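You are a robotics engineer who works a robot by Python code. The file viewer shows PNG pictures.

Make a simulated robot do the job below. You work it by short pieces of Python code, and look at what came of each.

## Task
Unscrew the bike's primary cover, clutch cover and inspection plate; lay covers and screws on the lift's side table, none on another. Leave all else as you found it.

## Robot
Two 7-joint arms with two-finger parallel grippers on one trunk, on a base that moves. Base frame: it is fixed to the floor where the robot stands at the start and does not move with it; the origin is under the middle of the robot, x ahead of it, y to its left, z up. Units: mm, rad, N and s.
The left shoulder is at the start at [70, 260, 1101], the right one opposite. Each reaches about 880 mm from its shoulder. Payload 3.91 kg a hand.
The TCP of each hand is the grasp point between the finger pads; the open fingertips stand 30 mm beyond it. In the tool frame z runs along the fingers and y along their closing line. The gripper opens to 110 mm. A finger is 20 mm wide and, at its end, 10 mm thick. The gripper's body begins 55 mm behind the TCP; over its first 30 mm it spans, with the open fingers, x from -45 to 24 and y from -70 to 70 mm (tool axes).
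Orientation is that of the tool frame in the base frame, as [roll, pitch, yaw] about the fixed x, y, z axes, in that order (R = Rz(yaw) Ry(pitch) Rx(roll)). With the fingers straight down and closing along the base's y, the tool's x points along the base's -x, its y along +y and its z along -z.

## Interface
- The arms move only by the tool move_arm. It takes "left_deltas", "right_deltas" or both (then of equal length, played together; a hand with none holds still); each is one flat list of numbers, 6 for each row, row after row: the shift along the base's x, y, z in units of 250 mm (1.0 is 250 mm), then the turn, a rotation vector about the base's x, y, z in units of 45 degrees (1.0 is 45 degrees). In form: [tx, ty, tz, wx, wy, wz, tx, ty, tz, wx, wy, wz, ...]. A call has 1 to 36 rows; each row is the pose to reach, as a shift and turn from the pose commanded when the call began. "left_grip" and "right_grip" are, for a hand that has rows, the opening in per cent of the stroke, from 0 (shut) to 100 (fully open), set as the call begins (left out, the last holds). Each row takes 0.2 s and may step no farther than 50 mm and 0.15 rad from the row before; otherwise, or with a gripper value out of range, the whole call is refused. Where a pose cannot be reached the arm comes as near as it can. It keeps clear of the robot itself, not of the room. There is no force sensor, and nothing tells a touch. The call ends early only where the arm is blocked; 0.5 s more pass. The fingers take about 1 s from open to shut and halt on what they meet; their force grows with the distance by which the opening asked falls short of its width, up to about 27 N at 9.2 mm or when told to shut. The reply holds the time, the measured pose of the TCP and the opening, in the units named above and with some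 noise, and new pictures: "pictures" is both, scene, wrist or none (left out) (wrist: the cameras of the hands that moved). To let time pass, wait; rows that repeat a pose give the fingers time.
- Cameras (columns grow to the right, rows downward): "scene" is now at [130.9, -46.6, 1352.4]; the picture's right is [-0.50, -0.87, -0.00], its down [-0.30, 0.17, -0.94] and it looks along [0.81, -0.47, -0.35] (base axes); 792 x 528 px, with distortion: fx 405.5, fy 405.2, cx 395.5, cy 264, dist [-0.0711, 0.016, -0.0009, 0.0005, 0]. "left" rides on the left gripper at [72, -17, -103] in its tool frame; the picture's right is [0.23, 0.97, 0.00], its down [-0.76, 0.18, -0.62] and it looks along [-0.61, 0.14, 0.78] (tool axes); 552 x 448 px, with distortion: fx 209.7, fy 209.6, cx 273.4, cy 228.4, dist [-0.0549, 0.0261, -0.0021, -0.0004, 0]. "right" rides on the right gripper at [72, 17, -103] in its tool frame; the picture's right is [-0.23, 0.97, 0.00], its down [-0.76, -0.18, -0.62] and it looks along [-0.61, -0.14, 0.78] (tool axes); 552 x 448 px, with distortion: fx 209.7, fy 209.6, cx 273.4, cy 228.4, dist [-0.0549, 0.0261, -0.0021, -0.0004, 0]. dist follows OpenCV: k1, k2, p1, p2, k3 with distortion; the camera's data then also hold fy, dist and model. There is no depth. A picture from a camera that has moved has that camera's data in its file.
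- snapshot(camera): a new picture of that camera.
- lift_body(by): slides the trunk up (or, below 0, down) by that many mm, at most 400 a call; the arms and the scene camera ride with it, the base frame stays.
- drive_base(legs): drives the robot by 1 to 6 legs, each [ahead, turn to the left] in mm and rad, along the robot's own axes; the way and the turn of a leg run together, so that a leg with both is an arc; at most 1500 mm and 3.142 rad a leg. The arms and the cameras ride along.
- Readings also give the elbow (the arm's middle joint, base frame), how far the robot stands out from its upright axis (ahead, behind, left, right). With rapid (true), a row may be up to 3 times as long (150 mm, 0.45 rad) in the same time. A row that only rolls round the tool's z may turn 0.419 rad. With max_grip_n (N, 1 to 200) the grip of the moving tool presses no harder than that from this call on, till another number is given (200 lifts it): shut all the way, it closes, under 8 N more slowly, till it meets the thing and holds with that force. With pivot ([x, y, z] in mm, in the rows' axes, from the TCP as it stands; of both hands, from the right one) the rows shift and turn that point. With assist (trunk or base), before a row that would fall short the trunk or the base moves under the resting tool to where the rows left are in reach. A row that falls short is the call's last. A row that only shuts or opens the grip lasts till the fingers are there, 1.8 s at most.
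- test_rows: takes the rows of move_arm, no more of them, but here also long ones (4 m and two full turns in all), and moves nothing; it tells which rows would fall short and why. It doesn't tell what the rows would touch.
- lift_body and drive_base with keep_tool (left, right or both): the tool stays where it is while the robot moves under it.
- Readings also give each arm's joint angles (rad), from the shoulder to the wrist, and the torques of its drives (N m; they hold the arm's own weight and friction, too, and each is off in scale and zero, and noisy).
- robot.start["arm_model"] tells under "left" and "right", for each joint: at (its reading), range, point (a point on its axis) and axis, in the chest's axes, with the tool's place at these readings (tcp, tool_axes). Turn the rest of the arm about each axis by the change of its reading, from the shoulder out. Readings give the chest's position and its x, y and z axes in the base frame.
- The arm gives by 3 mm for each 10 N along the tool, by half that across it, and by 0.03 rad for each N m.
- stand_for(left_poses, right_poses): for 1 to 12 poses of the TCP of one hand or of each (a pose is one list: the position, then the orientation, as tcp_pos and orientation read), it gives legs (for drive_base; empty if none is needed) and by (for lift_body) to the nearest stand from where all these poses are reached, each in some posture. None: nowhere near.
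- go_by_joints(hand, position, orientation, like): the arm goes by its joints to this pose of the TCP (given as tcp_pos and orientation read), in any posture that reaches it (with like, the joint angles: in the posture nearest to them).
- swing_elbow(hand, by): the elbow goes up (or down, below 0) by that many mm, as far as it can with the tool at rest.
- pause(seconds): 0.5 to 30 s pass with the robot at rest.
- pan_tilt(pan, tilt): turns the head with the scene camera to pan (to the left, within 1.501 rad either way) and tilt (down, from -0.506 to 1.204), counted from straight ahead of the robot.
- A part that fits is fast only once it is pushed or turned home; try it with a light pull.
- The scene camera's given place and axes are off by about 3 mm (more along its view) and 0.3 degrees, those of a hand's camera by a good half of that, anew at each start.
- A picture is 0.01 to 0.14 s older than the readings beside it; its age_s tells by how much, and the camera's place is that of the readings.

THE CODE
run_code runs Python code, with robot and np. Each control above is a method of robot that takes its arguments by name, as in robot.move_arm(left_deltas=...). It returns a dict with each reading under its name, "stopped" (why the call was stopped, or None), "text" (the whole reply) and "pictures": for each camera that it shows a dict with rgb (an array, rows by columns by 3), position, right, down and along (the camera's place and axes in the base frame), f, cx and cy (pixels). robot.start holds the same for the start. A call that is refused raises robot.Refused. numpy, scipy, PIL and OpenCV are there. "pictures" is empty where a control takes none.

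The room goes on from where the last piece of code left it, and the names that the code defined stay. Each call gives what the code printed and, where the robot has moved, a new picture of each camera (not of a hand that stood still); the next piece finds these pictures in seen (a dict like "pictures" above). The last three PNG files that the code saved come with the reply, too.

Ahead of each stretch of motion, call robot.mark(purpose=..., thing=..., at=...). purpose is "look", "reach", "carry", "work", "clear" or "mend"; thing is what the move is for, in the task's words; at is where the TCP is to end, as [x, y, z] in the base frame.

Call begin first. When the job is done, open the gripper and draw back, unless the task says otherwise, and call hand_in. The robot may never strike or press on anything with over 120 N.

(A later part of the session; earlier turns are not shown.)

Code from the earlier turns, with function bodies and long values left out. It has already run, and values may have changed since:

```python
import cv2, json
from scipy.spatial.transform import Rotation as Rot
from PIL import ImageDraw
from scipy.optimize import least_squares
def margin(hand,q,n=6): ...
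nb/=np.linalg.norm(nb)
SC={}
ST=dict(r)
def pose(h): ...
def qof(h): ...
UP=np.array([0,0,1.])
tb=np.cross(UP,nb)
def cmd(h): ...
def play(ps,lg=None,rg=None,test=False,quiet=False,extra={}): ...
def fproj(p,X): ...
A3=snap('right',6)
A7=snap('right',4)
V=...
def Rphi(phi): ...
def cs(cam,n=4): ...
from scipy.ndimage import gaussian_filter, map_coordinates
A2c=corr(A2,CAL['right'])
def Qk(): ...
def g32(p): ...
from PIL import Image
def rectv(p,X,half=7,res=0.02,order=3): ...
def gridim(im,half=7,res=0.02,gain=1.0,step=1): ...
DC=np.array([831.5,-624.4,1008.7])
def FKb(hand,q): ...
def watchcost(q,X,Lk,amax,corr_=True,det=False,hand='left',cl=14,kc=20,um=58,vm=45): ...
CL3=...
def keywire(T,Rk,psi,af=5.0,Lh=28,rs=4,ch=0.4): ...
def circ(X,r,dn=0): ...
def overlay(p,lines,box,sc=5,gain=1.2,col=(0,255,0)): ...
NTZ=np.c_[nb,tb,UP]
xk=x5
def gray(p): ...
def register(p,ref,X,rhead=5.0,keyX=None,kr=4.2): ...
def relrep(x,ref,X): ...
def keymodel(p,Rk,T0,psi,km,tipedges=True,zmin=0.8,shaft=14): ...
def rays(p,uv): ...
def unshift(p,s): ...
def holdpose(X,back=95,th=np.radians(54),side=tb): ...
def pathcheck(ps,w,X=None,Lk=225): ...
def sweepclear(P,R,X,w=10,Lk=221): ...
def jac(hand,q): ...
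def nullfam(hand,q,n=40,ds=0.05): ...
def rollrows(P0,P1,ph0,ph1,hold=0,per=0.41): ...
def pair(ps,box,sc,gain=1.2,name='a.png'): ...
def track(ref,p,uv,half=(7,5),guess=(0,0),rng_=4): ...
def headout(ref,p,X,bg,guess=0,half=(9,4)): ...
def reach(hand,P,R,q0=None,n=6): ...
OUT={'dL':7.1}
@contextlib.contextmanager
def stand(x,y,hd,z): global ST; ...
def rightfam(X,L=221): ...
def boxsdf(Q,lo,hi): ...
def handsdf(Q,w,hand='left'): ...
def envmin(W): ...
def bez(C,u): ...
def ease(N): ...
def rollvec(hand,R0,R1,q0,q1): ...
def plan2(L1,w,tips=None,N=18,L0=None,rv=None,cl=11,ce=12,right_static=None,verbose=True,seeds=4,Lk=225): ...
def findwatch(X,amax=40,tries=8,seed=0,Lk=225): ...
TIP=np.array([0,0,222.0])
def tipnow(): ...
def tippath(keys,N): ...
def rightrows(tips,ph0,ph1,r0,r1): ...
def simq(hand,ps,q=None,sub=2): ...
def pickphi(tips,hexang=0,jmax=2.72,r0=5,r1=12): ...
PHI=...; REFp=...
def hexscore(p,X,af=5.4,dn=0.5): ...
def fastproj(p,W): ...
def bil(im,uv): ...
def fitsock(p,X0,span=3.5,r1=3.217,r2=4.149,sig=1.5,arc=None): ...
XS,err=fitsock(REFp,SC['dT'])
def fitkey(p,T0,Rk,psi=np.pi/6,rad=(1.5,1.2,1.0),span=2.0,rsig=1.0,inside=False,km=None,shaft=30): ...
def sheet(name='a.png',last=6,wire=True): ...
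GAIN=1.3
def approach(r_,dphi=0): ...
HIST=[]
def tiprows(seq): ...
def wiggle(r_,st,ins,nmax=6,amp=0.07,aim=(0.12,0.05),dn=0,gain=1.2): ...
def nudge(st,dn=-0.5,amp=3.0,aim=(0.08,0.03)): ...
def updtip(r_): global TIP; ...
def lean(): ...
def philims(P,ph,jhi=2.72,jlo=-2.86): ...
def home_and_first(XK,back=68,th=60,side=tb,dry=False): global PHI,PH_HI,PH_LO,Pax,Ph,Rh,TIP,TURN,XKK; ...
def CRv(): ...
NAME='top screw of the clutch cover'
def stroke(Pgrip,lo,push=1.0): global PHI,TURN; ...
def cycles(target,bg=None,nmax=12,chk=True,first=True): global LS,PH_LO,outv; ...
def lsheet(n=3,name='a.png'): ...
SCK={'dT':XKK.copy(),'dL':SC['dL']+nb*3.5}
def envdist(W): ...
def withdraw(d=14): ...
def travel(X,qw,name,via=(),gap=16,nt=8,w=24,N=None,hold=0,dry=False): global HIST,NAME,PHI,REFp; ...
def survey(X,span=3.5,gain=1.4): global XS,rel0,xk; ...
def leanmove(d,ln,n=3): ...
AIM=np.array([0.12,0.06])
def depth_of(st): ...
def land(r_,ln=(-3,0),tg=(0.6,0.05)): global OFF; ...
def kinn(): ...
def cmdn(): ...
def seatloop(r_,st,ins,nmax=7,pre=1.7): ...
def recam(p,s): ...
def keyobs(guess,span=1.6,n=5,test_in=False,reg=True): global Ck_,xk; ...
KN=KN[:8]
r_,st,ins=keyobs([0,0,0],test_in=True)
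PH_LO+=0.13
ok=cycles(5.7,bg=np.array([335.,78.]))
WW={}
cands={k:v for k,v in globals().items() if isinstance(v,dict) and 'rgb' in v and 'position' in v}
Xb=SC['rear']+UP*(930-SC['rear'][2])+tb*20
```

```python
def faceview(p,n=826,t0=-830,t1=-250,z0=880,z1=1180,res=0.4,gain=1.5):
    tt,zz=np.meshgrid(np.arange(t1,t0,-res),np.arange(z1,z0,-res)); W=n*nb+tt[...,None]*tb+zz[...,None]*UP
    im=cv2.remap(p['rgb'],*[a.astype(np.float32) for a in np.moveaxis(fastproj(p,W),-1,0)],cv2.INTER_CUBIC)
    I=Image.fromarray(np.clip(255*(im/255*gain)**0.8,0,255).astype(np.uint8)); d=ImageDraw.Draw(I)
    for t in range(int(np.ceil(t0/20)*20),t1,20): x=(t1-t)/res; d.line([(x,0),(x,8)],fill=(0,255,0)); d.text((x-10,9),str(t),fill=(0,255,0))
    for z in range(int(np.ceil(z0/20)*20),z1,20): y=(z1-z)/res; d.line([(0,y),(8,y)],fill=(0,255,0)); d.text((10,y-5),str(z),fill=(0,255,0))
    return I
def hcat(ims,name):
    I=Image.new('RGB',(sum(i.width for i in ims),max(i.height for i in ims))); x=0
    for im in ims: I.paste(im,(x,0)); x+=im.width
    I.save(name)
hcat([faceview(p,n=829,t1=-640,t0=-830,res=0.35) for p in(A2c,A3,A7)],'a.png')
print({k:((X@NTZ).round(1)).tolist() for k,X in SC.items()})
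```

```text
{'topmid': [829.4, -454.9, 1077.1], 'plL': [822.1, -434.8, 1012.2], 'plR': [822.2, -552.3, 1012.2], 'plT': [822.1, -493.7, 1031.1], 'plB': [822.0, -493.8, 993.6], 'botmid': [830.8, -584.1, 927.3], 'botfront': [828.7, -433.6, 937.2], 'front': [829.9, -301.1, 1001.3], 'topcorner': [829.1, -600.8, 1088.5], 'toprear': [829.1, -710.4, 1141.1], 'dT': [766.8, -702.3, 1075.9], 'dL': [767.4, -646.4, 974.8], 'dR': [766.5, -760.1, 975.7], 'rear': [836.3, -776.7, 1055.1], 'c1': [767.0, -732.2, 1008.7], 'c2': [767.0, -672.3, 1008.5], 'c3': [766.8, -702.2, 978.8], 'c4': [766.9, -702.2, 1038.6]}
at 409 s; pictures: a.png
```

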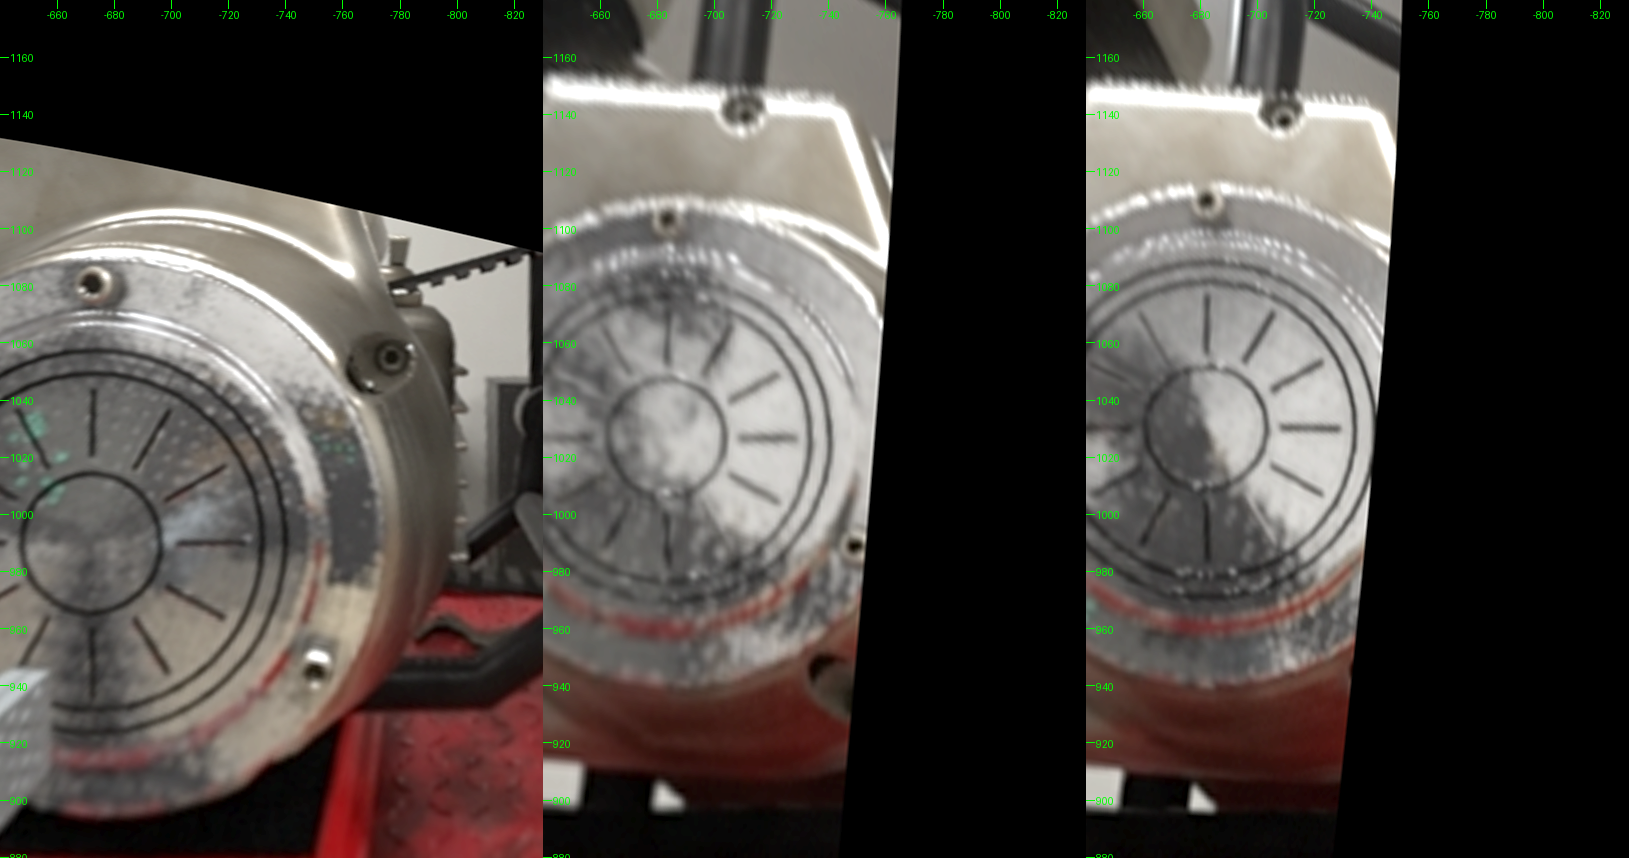

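```python
SHOTS=[]
def travel(X,qw,name,via=(),gap=16,nt=8,w=24,N=None,hold=0,dry=False,stops=()):
    global PHI,NAME,REFp,HIST,TRV
    T0=tipnow(); PW,RWm,_=FKb('left',qw); Tn=X-nb*gap; pts_=[T0]+list(via)+[Tn]
    q=simq('right',[(T-Rphi(PHI)@TIP,Rphi(PHI)) for T in tippath([(i*4,p) for i,p in enumerate(pts_)],4*len(pts_)-4)])[-1]
    top=PHI+(2.72-q[6])/0.96; ph=np.floor(top/(np.pi/3))*np.pi/3
    for it in range(3):
        P0=cmd('right')[0]; jm=PHI+(2.75-qof('right')[6])/0.96; ph1=min(ph,jm)
        r1=rollrows(P0,P0,PHI,ph1) if abs(ph1-PHI)>0.02 else []; r1+=[(P0,Rphi(ph1))]*hold
        n2=max(nt,int(np.ceil(abs(ph-ph1)/0.14))); L=np.r_[0,np.cumsum(np.linalg.norm(np.diff(pts_,axis=0),axis=1))]; n2=max(n2,int(L[-1]/36)+1)
        tp=tippath([(n2*l/L[-1],p) for l,p in zip(L,pts_)],n2); tp[-1]=Tn
        r2=[(T-Rphi(a)@TIP,Rphi(a)) for T,a in zip(tp[1:],np.linspace(ph1,ph,n2+1)[1:])]
        Q=simq('right',r1+r2)
        if Q[:,6].max()<2.85: break
        ph-=np.pi/3
    rr=r1+r2; tips=np.r_[np.tile(T0,(len(r1)+1,1)),tp[1:]]
    if N and N>len(rr): tips=np.r_[tips,np.tile(Tn,(N-len(rr),1))]; rr+=[rr[-1]]*(N-len(rr))
    ez=min(FKb('right',q)[2][3][2] for q in Q)
    print('phi',round(PHI,2),'->',round(ph,2),'rows',len(r1),len(r2),'right q',Q[-1].round(2),'min elbow z',round(ez),'margin',round(min(margin('right',q) for q in Q),2),'tip env',envmin(tp).round())
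    P0,R0=cmd('left'); pl_,info=plan2((PW,RWm),w,tips,len(rr),rv=rollvec('left',R0,RWm,qof('left'),qw))
    Ql=simq('left',pl_); print('left q',Ql[-1].round(2),'margin',round(min(margin('left',q,7) for q in Ql),2),'elbow',FKb('left',Ql[-1])[2][3].round())
    TRV=(pl_,rr)
    if dry or info['key']<6.5 or info['env']<7.5 or ez<850 or info['rstep']>0.148 or info['step']>49: print('NOT MOVED'); return False
    r=play({'left':pl_,'right':rr},test=True)
    if 'short' in r['text']: return False
    NAME=name; robot.mark(purpose='reach',thing=name+' with the key',at=[float(v) for v in rr[-1][0]])
    a=0
    for b in list(stops)+[len(rr)]:
        r=play({'left':pl_[a:b],'right':rr[a:b]},quiet=True); a=b
        if r['stopped']: return False
        if b<len(rr): SHOTS.append(cs('right',10))
    PHI=ph; REFp=cs('left',10); HIST=[]
    return True
X=SC['toprear']; T0=tipnow()
ok=travel(X,WW['toprear'][1][1],'top rear screw of the primary cover',via=[T0-nb*8+UP*30,X-nb*88-UP*45-tb*25,X-nb*62],gap=24,stops=(6,),hold=2)
if ok:
    survey(X,gain=1.8); faceview(SHOTS[-1],n=829,t1=-640,t0=-830,res=0.3,gain=1.8).save('b.png')
```

```text
phi -6.65 -> -3.14 rows 11 8 right q [ 1.78  0.65 -1.68  2.03 -0.14 -0.87  1.82] min elbow z 1016 margin 0.29 tip env [ 4. 20. 23. 25. 25. 33. 47. 44. 14.]
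{'key': np.float64(7.3), 'env': np.float64(15.5), 'hand': np.float64(56.4), 'step': 25, 'rstep': 0.091}
left q [ 1.51  0.01 -0.72  0.92 -0.43 -0.45  0.87] margin 0.41 elbow [ 590. -276. 1098.]
every row is in reach
socket [-1.98  0.87  4.07] (0.131, 32) hex [13.86  0.01]
key [-22.06  -1.76   1.64] kin [-22.6  -1.2  -5.5] 0.25 0.43 [ 0.591  0.016 -0.   ]
at 413 s; pictures: scene, right, left, a.png, b.png
```

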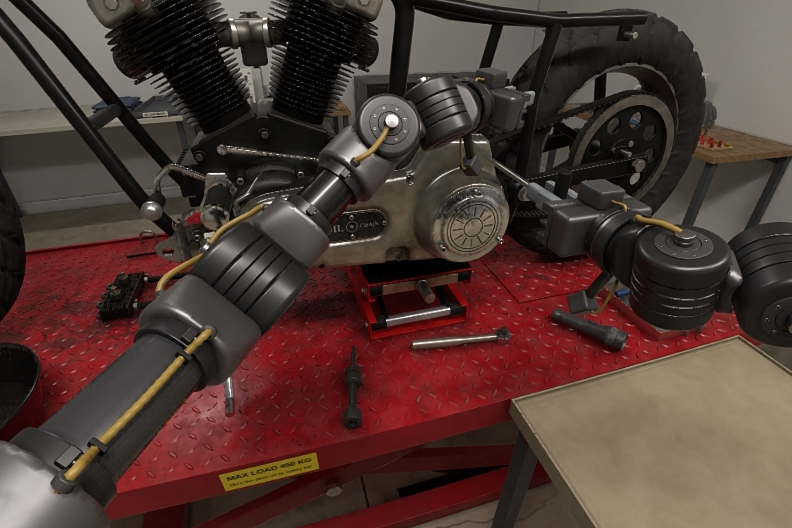

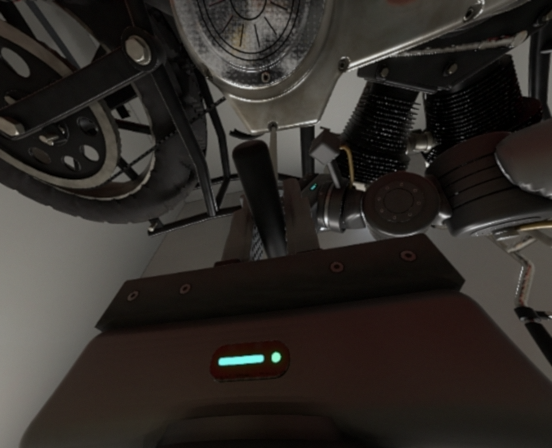

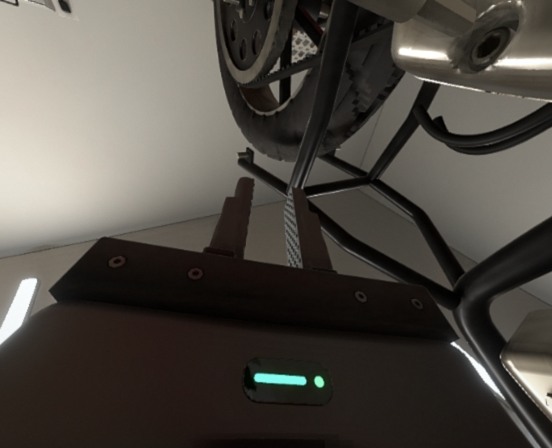

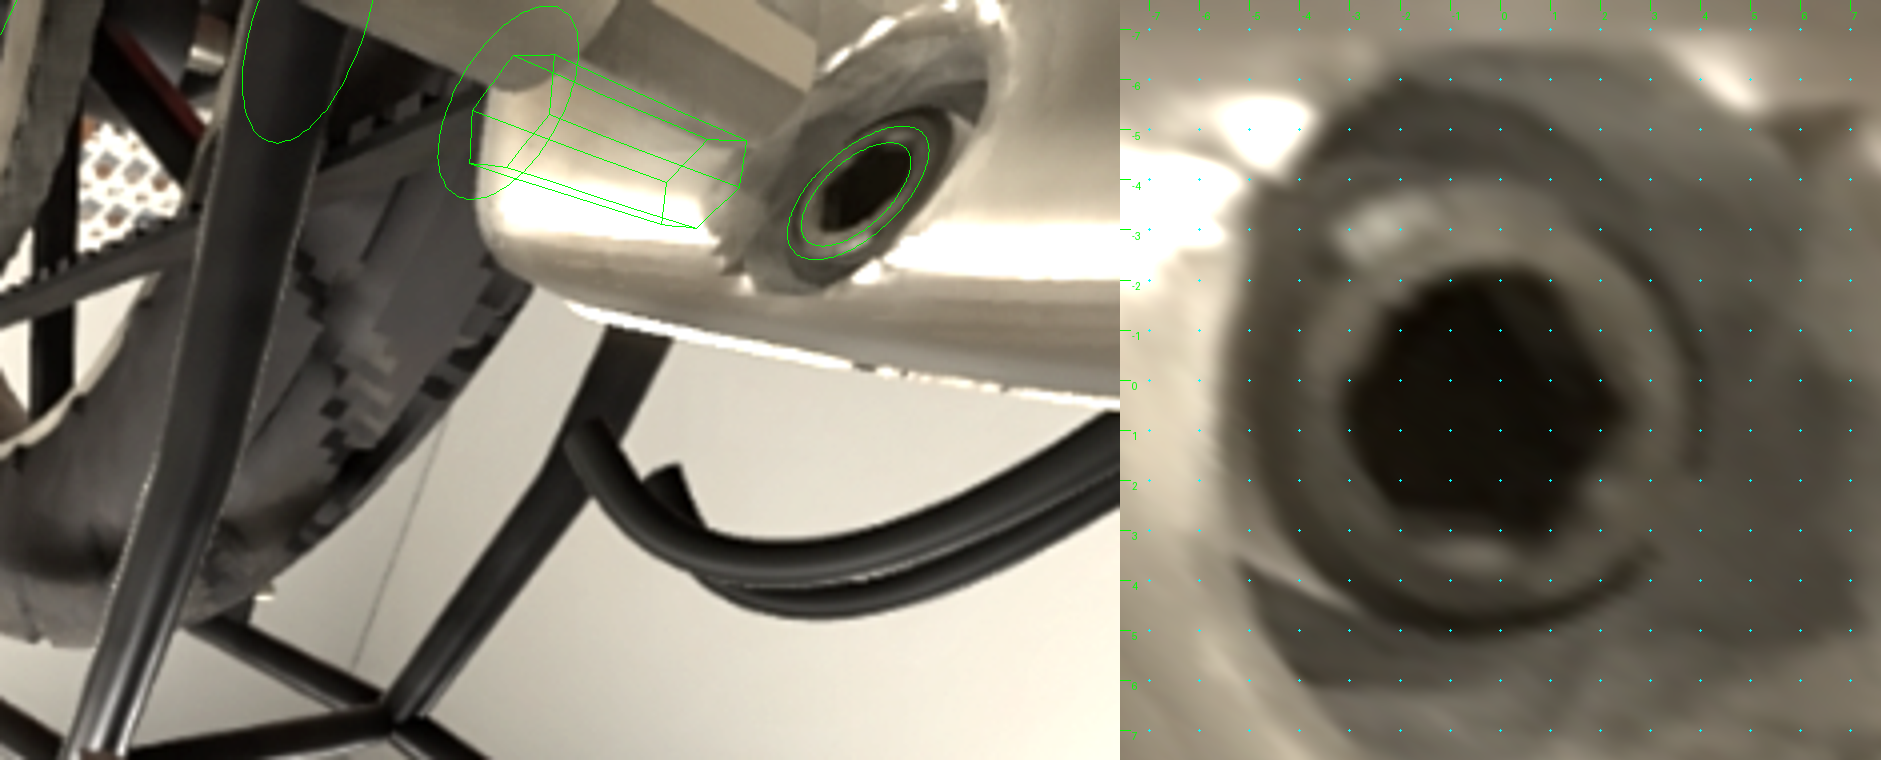

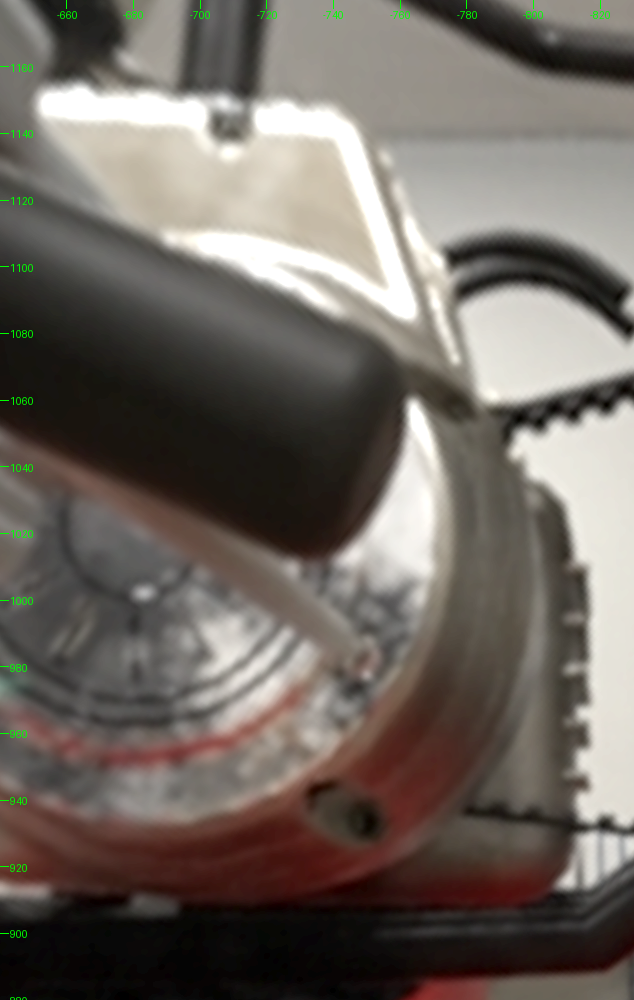

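```python
SC['botrear']=NTZ@np.array([829.2,-750.,934.]); SC['rear']=NTZ@np.array([829.2,-778.,1055.5])
_km=keymodel
def keymodel(p,Rk,T0,psi,km,tipedges=True,zmin=0.8,shaft=14):
    seg0=_km(p,Rk,T0,psi,km,tipedges,zmin,shaft); W,_=seg0(np.r_[T0,psi,0,0]); uv=fastproj(p,W); keep=(uv[:,1]>4)&(uv[:,0]>4)&(uv[:,0]<547)
    if BORE is not None:   # points hidden by the counterbore's near rim
        C=np.array(p['position']); X,rb,n0=BORE; s=(n0-C@nb)/((W-C)@nb); Q=C+(W-C)*s[:,None]
        keep&=(W@nb<n0)|(np.hypot((Q-X)@tb,(Q-X)@UP)<rb)
    def seg(x,*a):
        W,Tn=seg0(x,*a); seg.kind=seg0.kind[keep]; return W[keep],Tn[keep]
    return seg
BORE=None
def fithex(p,X0,ang=0,af=5.3,dn=0.4,span=1.5,sig=1.5):
    im=gaussian_filter(gray(p),0.4); a=np.radians(ang)+np.pi/6+np.arange(6)*np.pi/3
    def pts(y,off):
        aa=a+y[3]; nr=-np.cos(aa)[:,None]*tb-np.sin(aa)[:,None]*UP; tn=np.cross(nb,nr)
        return (y[:3]+dn*nb+nr[:,None]*(af/2+off)+np.array([-0.8,-0.3,0.3,0.8])[None,:,None]*tn[:,None]).reshape(-1,3),np.repeat(nr,4,0)
    g=np.arange(-span,span+.01,0.1); A,B=np.meshgrid(g,g); D=A.reshape(-1,1)*tb+B.reshape(-1,1)*UP; y=np.r_[X0,0]
    vo=bil(im,fastproj(p,pts(y,0.45)[0][None]+D[:,None])); vi=bil(im,fastproj(p,pts(y,-0.45)[0][None]+D[:,None]))
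    s=(np.log(np.minimum(vo,np.median(vo,1,keepdims=True)*1.3)+0.02)-np.log(vi+0.02)).mean(1); y[:3]+=D[s.argmax()]
    for it in range(3):
        W,nr=pts(y,0); rr=np.arange(-0.8,0.81,0.03); pr=bil(im,fastproj(p,W[:,None]+nr[:,None]*rr[None,:,None]))**2.0
        lo=pr[:,:8].mean(1); hi=pr[:,(rr>0.3)&(rr<0.6)].mean(1); ok=hi>1.8*lo
        re=np.array([rr[np.argmax(d>(l+h)/2)] for d,l,h in zip(pr,lo,hi)]); tg=fastproj(p,W+nr*re[:,None]); d=rays(p,tg); C=np.array(p['position'])
        def f(z):
            Wp=C+d*(((z[:3]+dn*nb-C)@nb)/(d@nb))[:,None]; W,nr=pts(z,0)
            return np.r_[((Wp-W)*nr).sum(1)[ok]/0.12,(z[:3]-X0)@nb/sig*2.5,z[3]/0.2]
        o=least_squares(f,y,loss='soft_l1'); y=o.x
    return y[:3],np.degrees(y[3])+ang,round(float(np.sqrt(np.mean(o.fun**2))*0.12),3),int(ok.sum())
o=fithex(CL3,SC['dL']); print('dL check',((o[0]-SC['dL'])@NTZ).round(2),o[1:])
Xg=XS+NTZ@np.array([2,0.4-0.8,-0.4-0.3]); o=fithex(REFp,Xg); print(((o[0]-SC['toprear'])@NTZ).round(2),o[1:]); XS=o[0]
Pq,Rq=pose('right'); Tg=Pq+Rq@TIP
x,e,ok=fitkey(REFp,Tg-UP*3,Rq@Qk(),span=4.5,rsig=3); rel0=(x[:3]-XS)@NTZ; print('key',rel0.round(2),'kin',((Tg-XS)@NTZ).round(1),round(e,2),round(ok,2),x[3:].round(3))
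def hexl(X,ang=0,r=3.1,dn=0.4): a=np.radians(ang)+np.arange(7)*np.pi/3; return X+dn*nb-r*np.cos(a)[:,None]*tb-r*np.sin(a)[:,None]*UP
overlay(REFp,keywire(x[:3],Rq@Qk()@Rot.from_rotvec([x[4],x[5],0]).as_matrix(),x[3],ch=0,Lh=28,rs=4.34)[1:]+[hexl(XS,o[1]),circ(XS,4.149)],(352,0,552,110),8,gain=1.8).save('a.png')
```

```text
dL check [-3.72  2.95  1.5 ] (np.float64(-0.4832612814182559), 0.179, 24)
[-2.2   1.18  3.55] (np.float64(2.4436335497509183), 0.126, 24)
key [-20.29   0.66  -6.02] kin [-22.3  -1.5  -4.9] 0.39 0.75 [ 0.537  0.001 -0.002]
at 413 s; pictures: a.png
```

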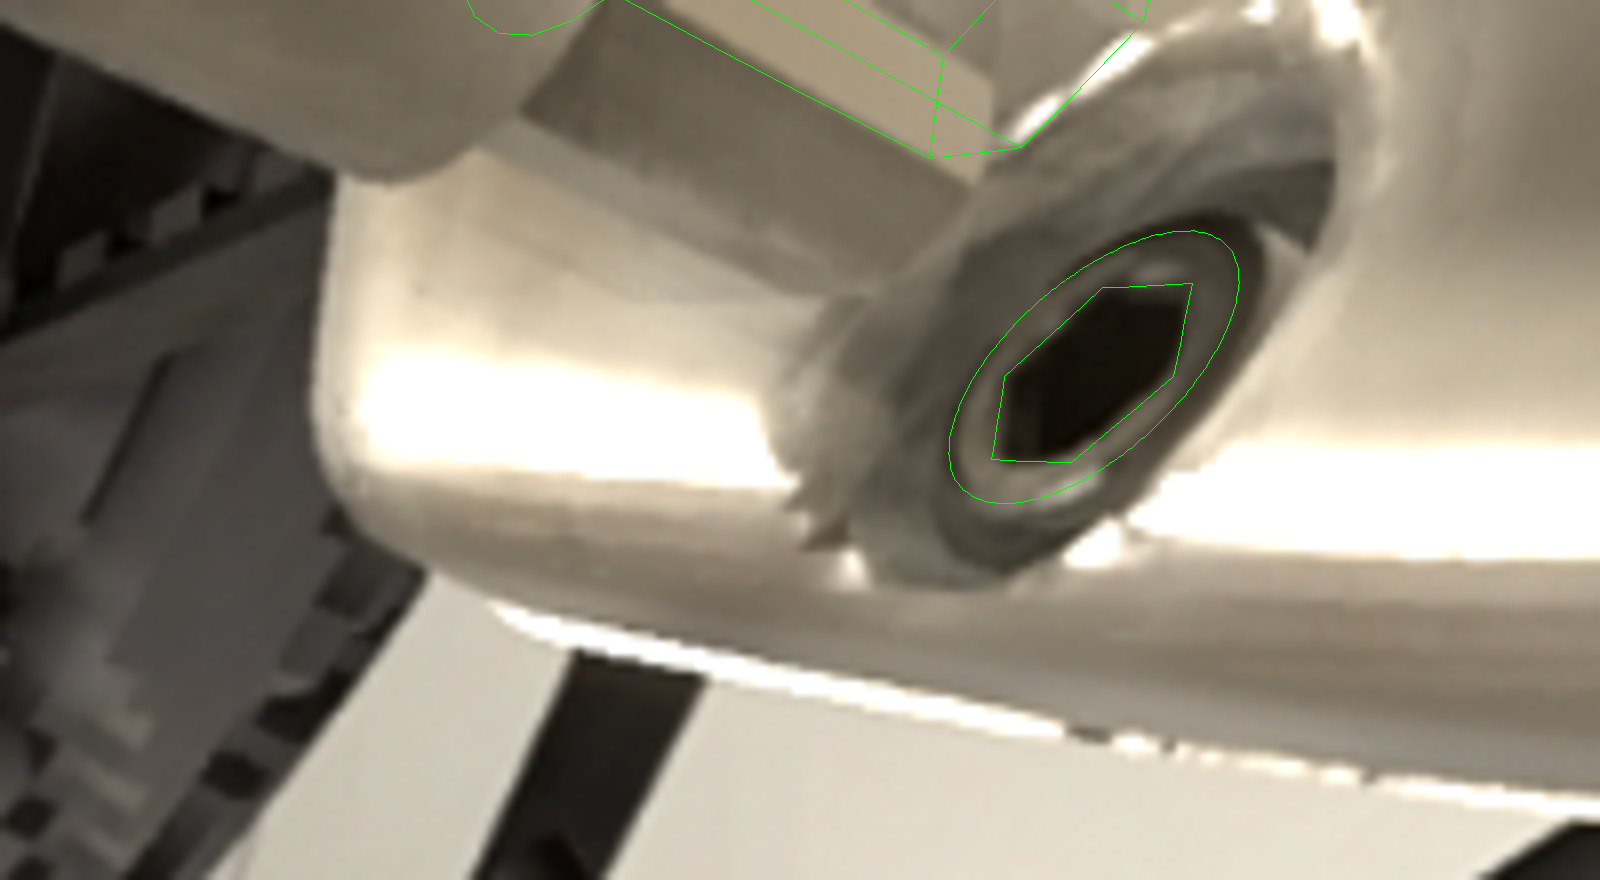

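```python
x,e,ok=fitkey(REFp,XS+NTZ@np.array([-21,0,-2.8]),Rq@Qk(),span=1.6,rsig=3); rel0=(x[:3]-XS)@NTZ; print('key',rel0.round(2),round(e,2),round(ok,2),x[3:].round(3),'cam',((np.array(REFp['position'])-XS)@NTZ).round())
overlay(REFp,keywire(x[:3],Rq@Qk()@Rot.from_rotvec([x[4],x[5],0]).as_matrix(),x[3],ch=0,Lh=28,rs=4.34)[1:]+[hexl(XS,o[1]),circ(XS,4.149)],(352,0,552,110),6,gain=1.8).save('b.png')
def sheet(name='a.png',last=6,wire=True):
    u,v=fproj(REFp,XS)[0]; u2,v2=fproj(REFp,XS-nb*16)[0]; cu,cv=(u*2+u2)/3,(v*2+v2)/3; box=(int(cu-43),int(cv-35),int(cu+43),int(cv+35))
    H=HIST[-last:]; I=Image.new('RGB',(516*min(3,len(H)),420*((len(H)+2)//3)))
    for i,(q,x,Rk) in enumerate(H):
        I.paste(overlay(q,keywire(x[:3],Rk@Rot.from_rotvec([x[4],x[5],0]).as_matrix(),x[3],ch=0,Lh=28)[1:2] if wire else [],box,6,gain=GAIN),(516*(i%3),420*(i//3)))
    I.save(name)
GAIN=2.0; KN=[]
if ok>0.75 and e<0.32:
    OFF=np.array([0,-1.0,-2.5]); updtip(rel0); print(TIP)
    robot.mark(purpose='work',thing='seat the key in the '+NAME,at=[float(v) for v in cmd('right')[0]+nb*22])
    leanmove([-5-rel0[0],0.8-rel0[1],0.3-rel0[2]],(-5,0),n=3); r_,st,_=keyobs([-5,0.8,0],span=2.0); sheet()
```

```text
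key [-17.85  -0.94  -2.38] 0.17 0.69 [ 0.52   0.006 -0.013] cam [-115.   47.   14.]
at 413 s; pictures: b.png
```

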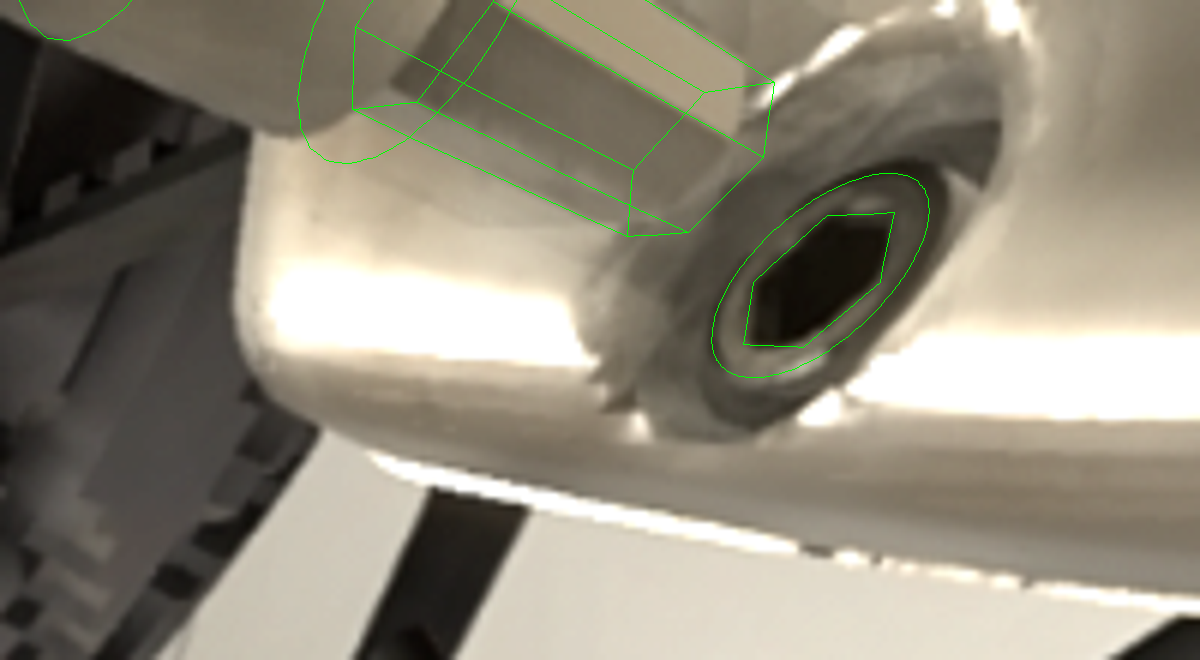

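```python
x,e,ok=fitkey(REFp,XS+NTZ@np.array([-22.3,-0.9,-2.4]),Rq@Qk(),span=1.2,rsig=1); rel0=(x[:3]-XS)@NTZ; print('key',rel0.round(2),round(e,2),round(ok,2),x[3:].round(3))
overlay(REFp,keywire(x[:3],Rq@Qk()@Rot.from_rotvec([x[4],x[5],0]).as_matrix(),x[3],ch=0,Lh=28,rs=4.34)[1:]+[hexl(XS,o[1]),circ(XS,4.149)],(352,0,552,110),6,gain=1.8).save('b.png')
if ok>0.75 and e<0.32:
    OFF=np.array([0,-1.0,-2.5]); updtip(rel0); print(TIP)
    robot.mark(purpose='work',thing='seat the key in the '+NAME,at=[float(v) for v in cmd('right')[0]+nb*22])
    leanmove([-5-rel0[0],0.8-rel0[1],0.3-rel0[2]],(-5,0),n=3); r_,st,_=keyobs([kinn(),0.8,0],span=1.6); sheet()
```

```text
key [-22.5   -0.35  -2.24] 0.16 0.91 [ 0.528 -0.006 -0.018]
[ -0.209   0.196 222.   ]
 rel [-5.45 -0.52  0.18] plane [-2.85 -0.48] e 0.18 ok 0.91 kin n -5.0 cmd [-4.3  0.2 -0.8] tq4 -0.79
at 415 s; pictures: scene, right, b.png, a.png
```

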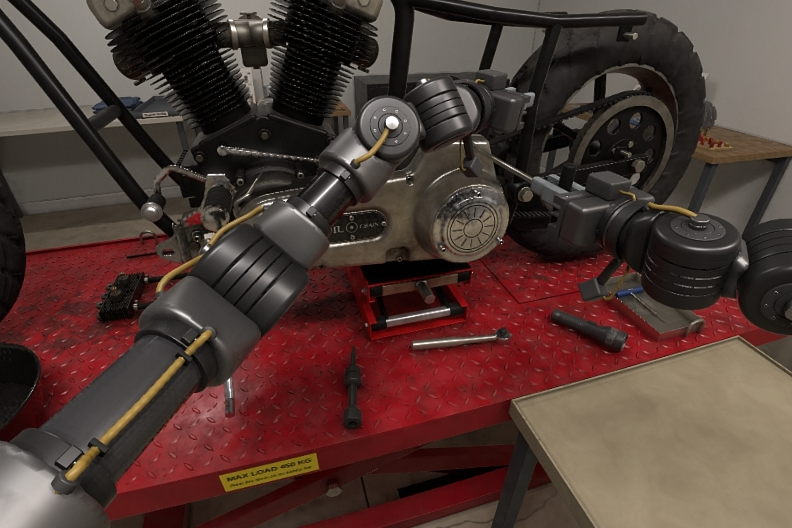

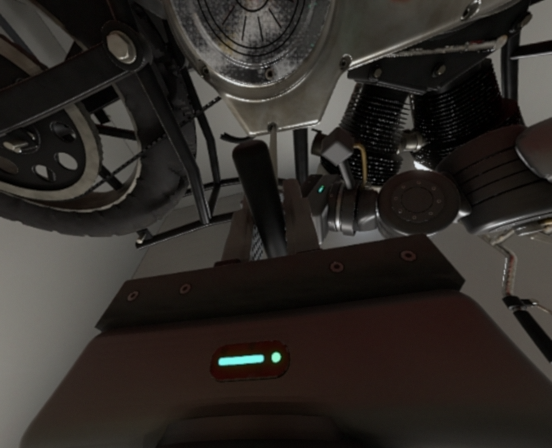

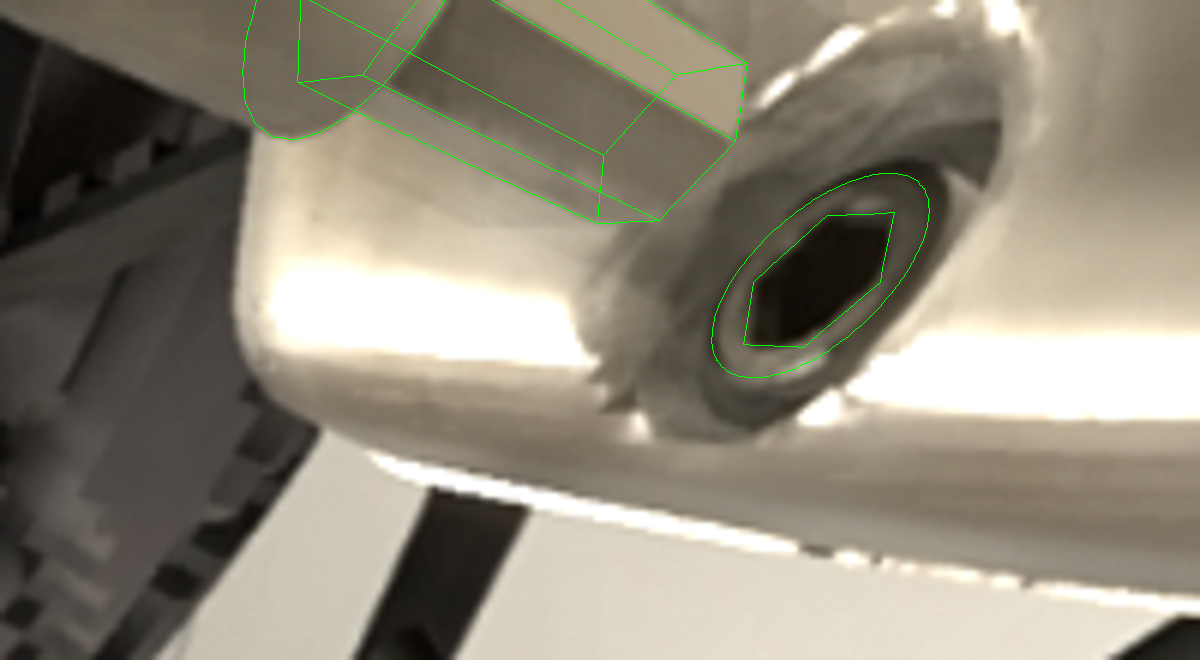

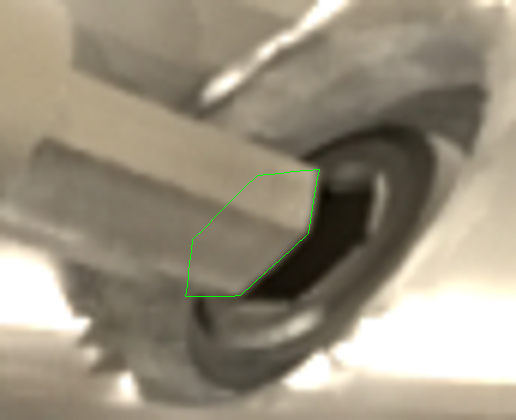

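```python
updtip(r_); tiprows([([2.5,0.5,0],0),([5,0.9,0],0)]); r_,st,_=keyobs([kinn(),0.4,0],span=1.6); 
tiprows([([2.5,0.3,-r_[2]+0.1],0)]); r_,st,_=keyobs([0,0.6,0],span=1.6); sheet(last=3)
```

```text
rel [-0.76  1.01  0.17] plane [0.71 0.08] e 0.17 ok 0.84 kin n -1.4 cmd [ 0.7  1.  -0.7] tq4 -1.66  
 rel [1.91 1.01 0.46] plane [1.75 0.67] e 0.19 ok 0.88 kin n 2.2 cmd [ 3.2  1.3 -0.7] tq4 -0.92
at 416 s; pictures: scene, right, a.png
```

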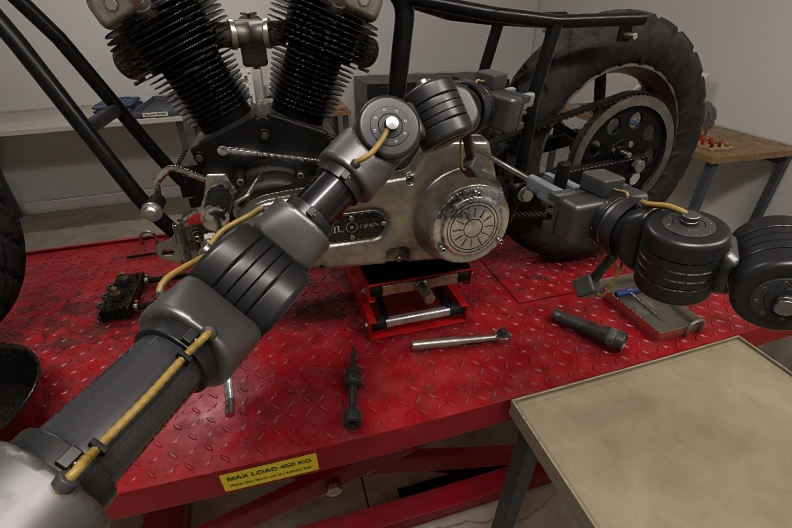

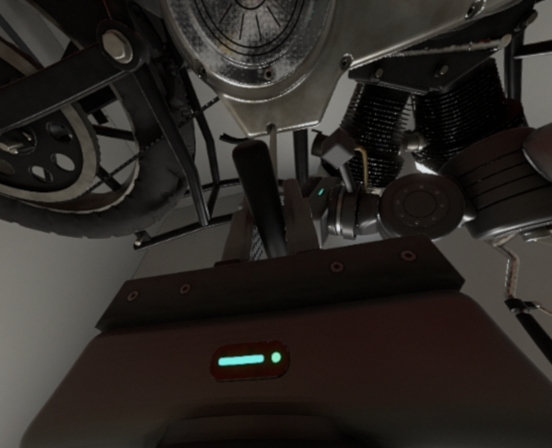

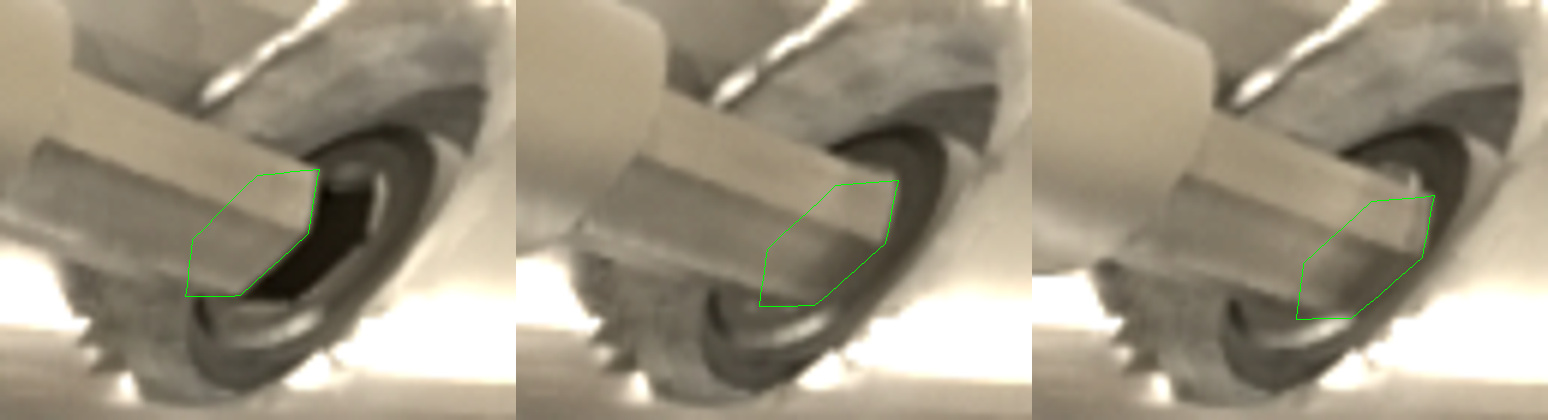

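```python
updtip(r_); tiprows([([1.3,-0.5,-0.4],0)]); r_,st,_=keyobs([kinn(),0.3,0.2],span=1.4); sheet(last=2)
```

```text
rel [ 3.52  0.6  -0.34] plane [1.95 0.07] e 0.16 ok 0.85 kin n 3.9 cmd [ 4.5  0.3 -2.1] tq4 -1.27
at 416 s; pictures: scene, right, a.png
```

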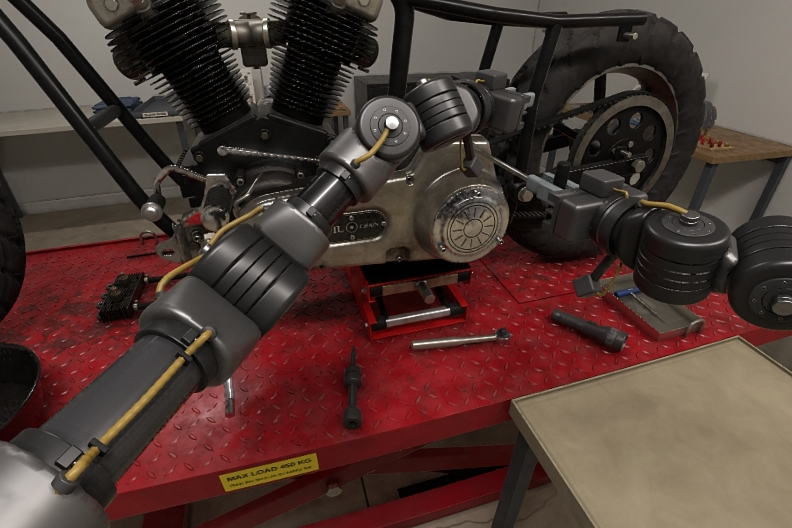

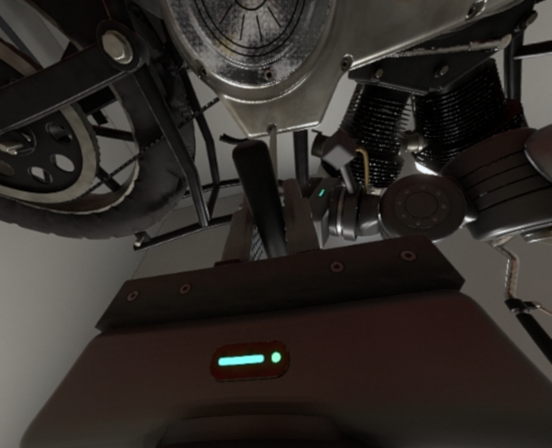

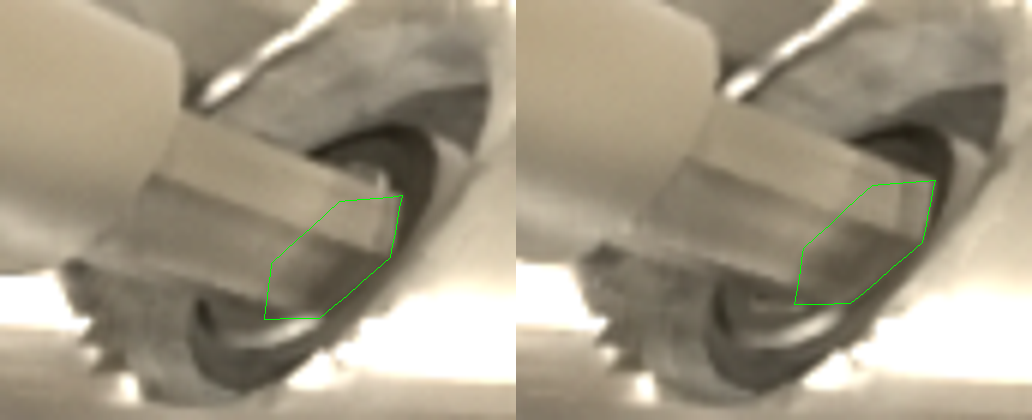

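```python
def rsheet(ps,name='a.png',gain=2.2,half=6):
    hcat([gridim(rectv(p,XS,half=half,res=half/260),half=half,res=half/260,gain=gain) for p in ps],name)
rsheet([REFp,HIST[0][0],HIST[1][0]]); rsheet([HIST[2][0],HIST[3][0]],'b.png')
```

```text
at 416 s; pictures: a.png, b.png
```

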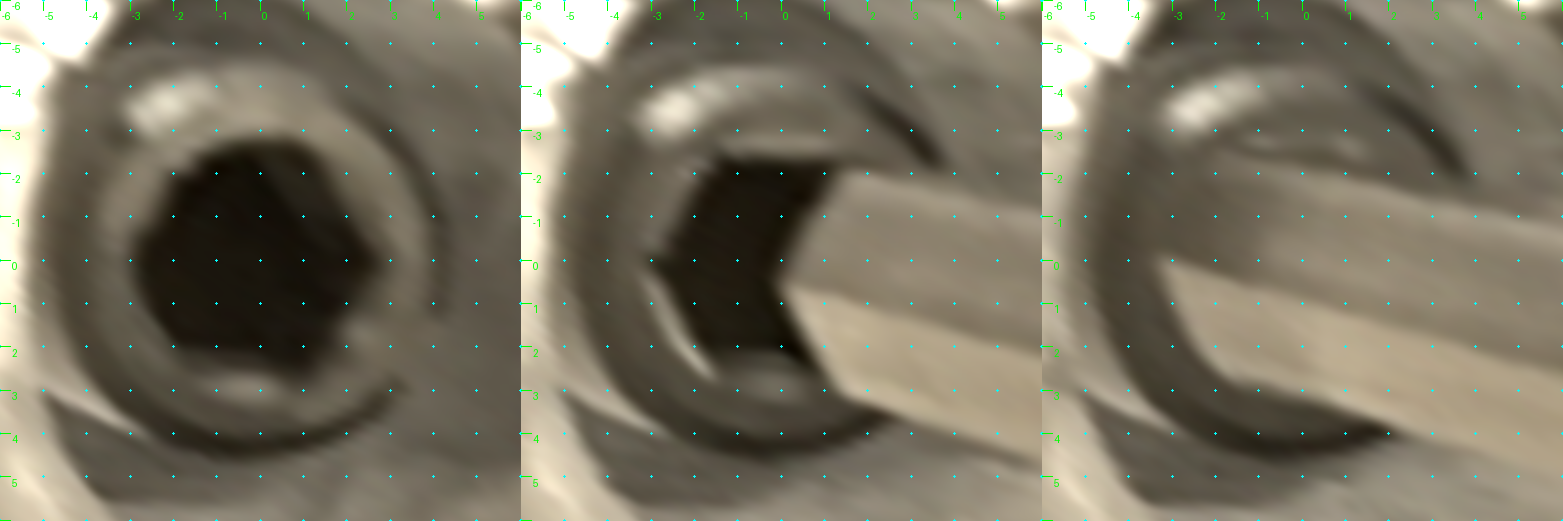

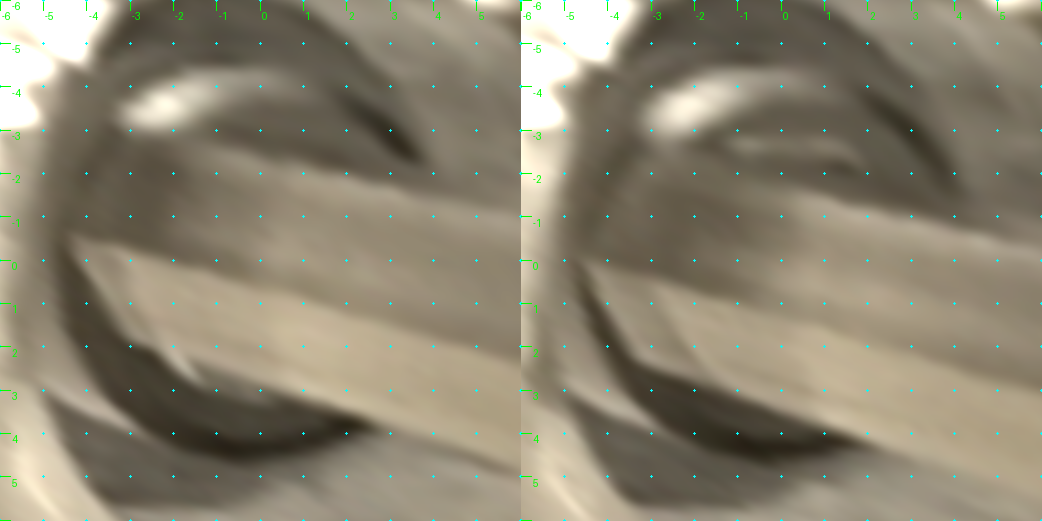

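```python
KN=[3.9]; updtip(r_)
tiprows([([0.9,-0.5,0],0),([1.0,-3.0,0.3],0)]); r_,st,_=keyobs([kinn(),-0.5,0],span=1.8); sheet(last=2)
```

```text
rel [ 4.04 -0.62  0.2 ] plane [0.97 0.66] e 0.23 ok 0.84 kin n 4.5 cmd [ 5.6 -2.8 -1.9] tq4 -1.97
at 417 s; pictures: scene, right, a.png
```

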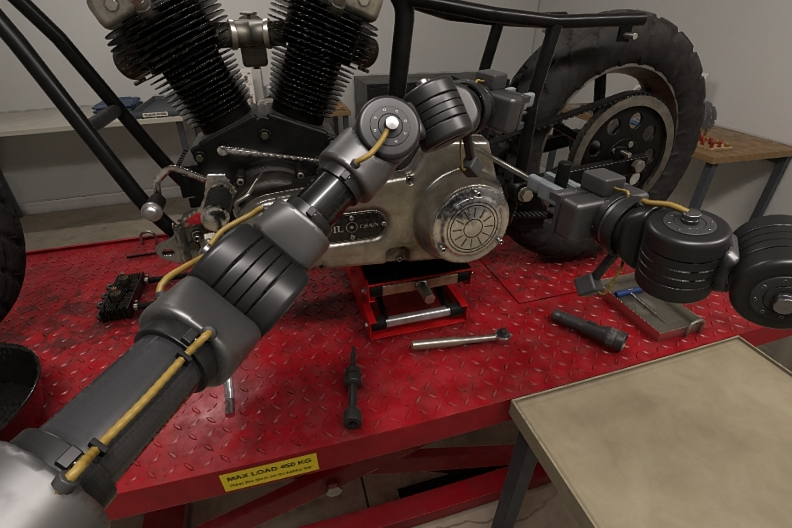

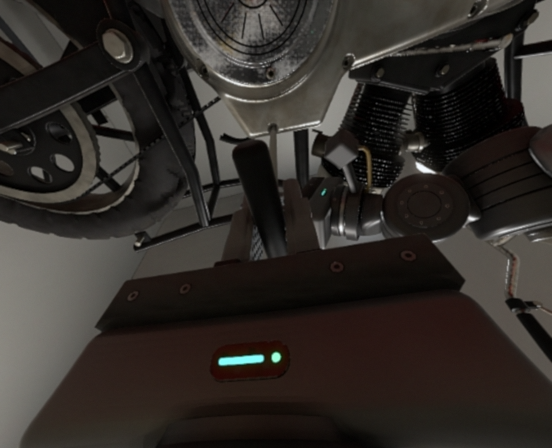

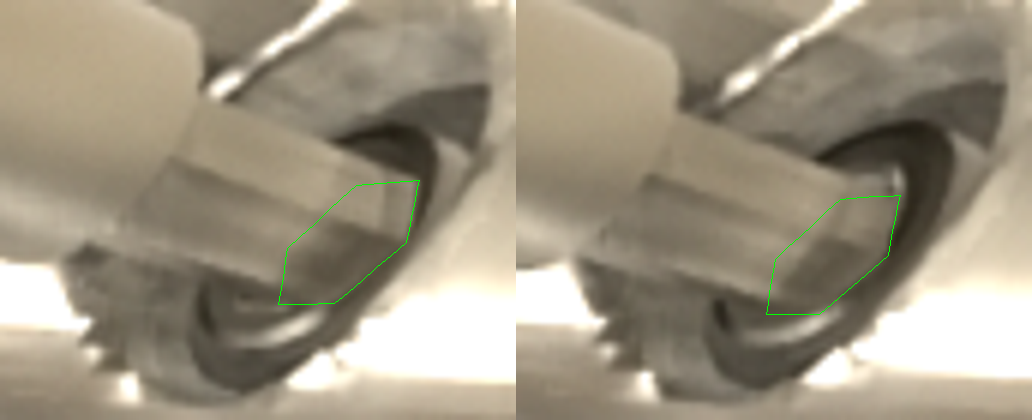

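```python
RN=[]
def keyobs(guess,span=1.6,n=5,test_in=False,reg=True):
    global xk,Ck_
    p=cs('left',n); s=register(p,REFp,XS) if reg else np.zeros(2); q=recam(p,s); Pq,Rq=pose('right'); Rk=Rq@Qk(); ins=False; kin=(Pq+Rq@TIP-XS)@NTZ
    r0=np.mean(RN) if RN else 0; v=CRv(); base=np.r_[r0,-r0*v]      # where contact appears along the ray
    if test_in:
        g=np.clip(kin[0]-np.mean(KN),0.5,3.5) if KN else 1.0
        x,e,ok=fitkey(q,XS+NTZ@(base+[g,0,0]),Rk,inside=True,span=1.8,rsig=1); r_,st=relrep(x,q,XS); dp,pe=depth_of(st)
        ins=dp>1.5 and pe<0.4 and bool(KN) and kin[0]-np.mean(KN)>0.9
    if not ins:
        x,e,ok=fitkey(q,XS+NTZ@(np.array(guess,float)+(base if test_in else 0)),Rk,span=span,rsig=1.0); r_,st=relrep(x,q,XS)
    xk,Ck_=x,q; HIST.append((q,x,Rk))
    print(' rel',r_.round(2),'plane',st.round(2),'e',round(e,2),'ok',round(ok,2),'kin n',kin[0].round(1),'cmd',((tipnow()-XS)@NTZ).round(1),'tq4',ST['right_joint torques'][3],('depth %.1f %.2f'%(dp,pe) if test_in else ''),'IN' if ins else '')
    return r_,st,ins
def seatloop(r_,st,ins,nmax=6,pre=1.5):
    amp=3.0; moved=False
    for i in range(nmax):
        if ins: break
        dp,pe=depth_of(st); k=kinn()
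        if not KN or abs(k-np.mean(KN))<1.3: KN.append(k); RN.append(r_[0])
        nc=np.mean(KN); updtip(np.r_[0,st-np.mean(RN)*CRv()])
        if moved and (0.3<dp<2.5 and pe<0.3 or np.linalg.norm(st-AIM)<0.2):
            tiprows([([nc+3.8-cmdn(),0,0],0)]); print('push',end=''); r_,st,ins=keyobs([0,st[0],st[1]],test_in=True); moved=False; continue
        v=AIM-st; v=v/np.linalg.norm(v)*amp; s0=st
        tiprows([([nc+pre-cmdn(),v[0],v[1]+0.2],0)]); print('nudge',round(pre,1),end=''); r_,st,ins=keyobs([0,st[0]*0.4,st[1]*0.4],test_in=True,span=1.8)
        moved=np.linalg.norm(st-s0)>0.15
        if moved: amp=2.4; pre+=0.15
        else: pre-=0.4; amp=3.0
    print('lean',lean()); return r_,st,ins
KN=[4.5]; RN=[4.0]
r_,st,ins=seatloop(r_,st,False,nmax=4,pre=1.2); sheet()
```

```text
nudge 1.2 rel [ 4.31 -2.06 -0.67] plane [-0.31 -0.15] e 0.19 ok 0.82 kin n 4.5 cmd [ 5.7 -5.  -4.5] tq4 -2.05 depth -1.3 0.05 
nudge 1.3 rel [ 4.59 -1.75 -0.7 ] plane [ 0.09 -0.15] e 0.17 ok 0.83 kin n 4.9 cmd [ 5.8 -2.8 -2.2] tq4 -1.67 depth -0.1 0.18 
nudge 1.5 rel [ 4.54 -1.68 -0.5 ] plane [0.14 0.02] e 0.14 ok 0.78 kin n 4.7 cmd [ 6.1 -2.1  0.6] tq4 -0.94 depth -0.2 0.00 
push rel [ 7.25 -1.87 -0.62] plane [0.99 0.21] e 0.14 ok 0.79 kin n 7.6 cmd [ 8.4 -1.9 -1.5] tq4 -1.02 depth 2.4 0.08 IN
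lean [-5.1  0.7]
at 420 s; pictures: scene, right, a.png
```

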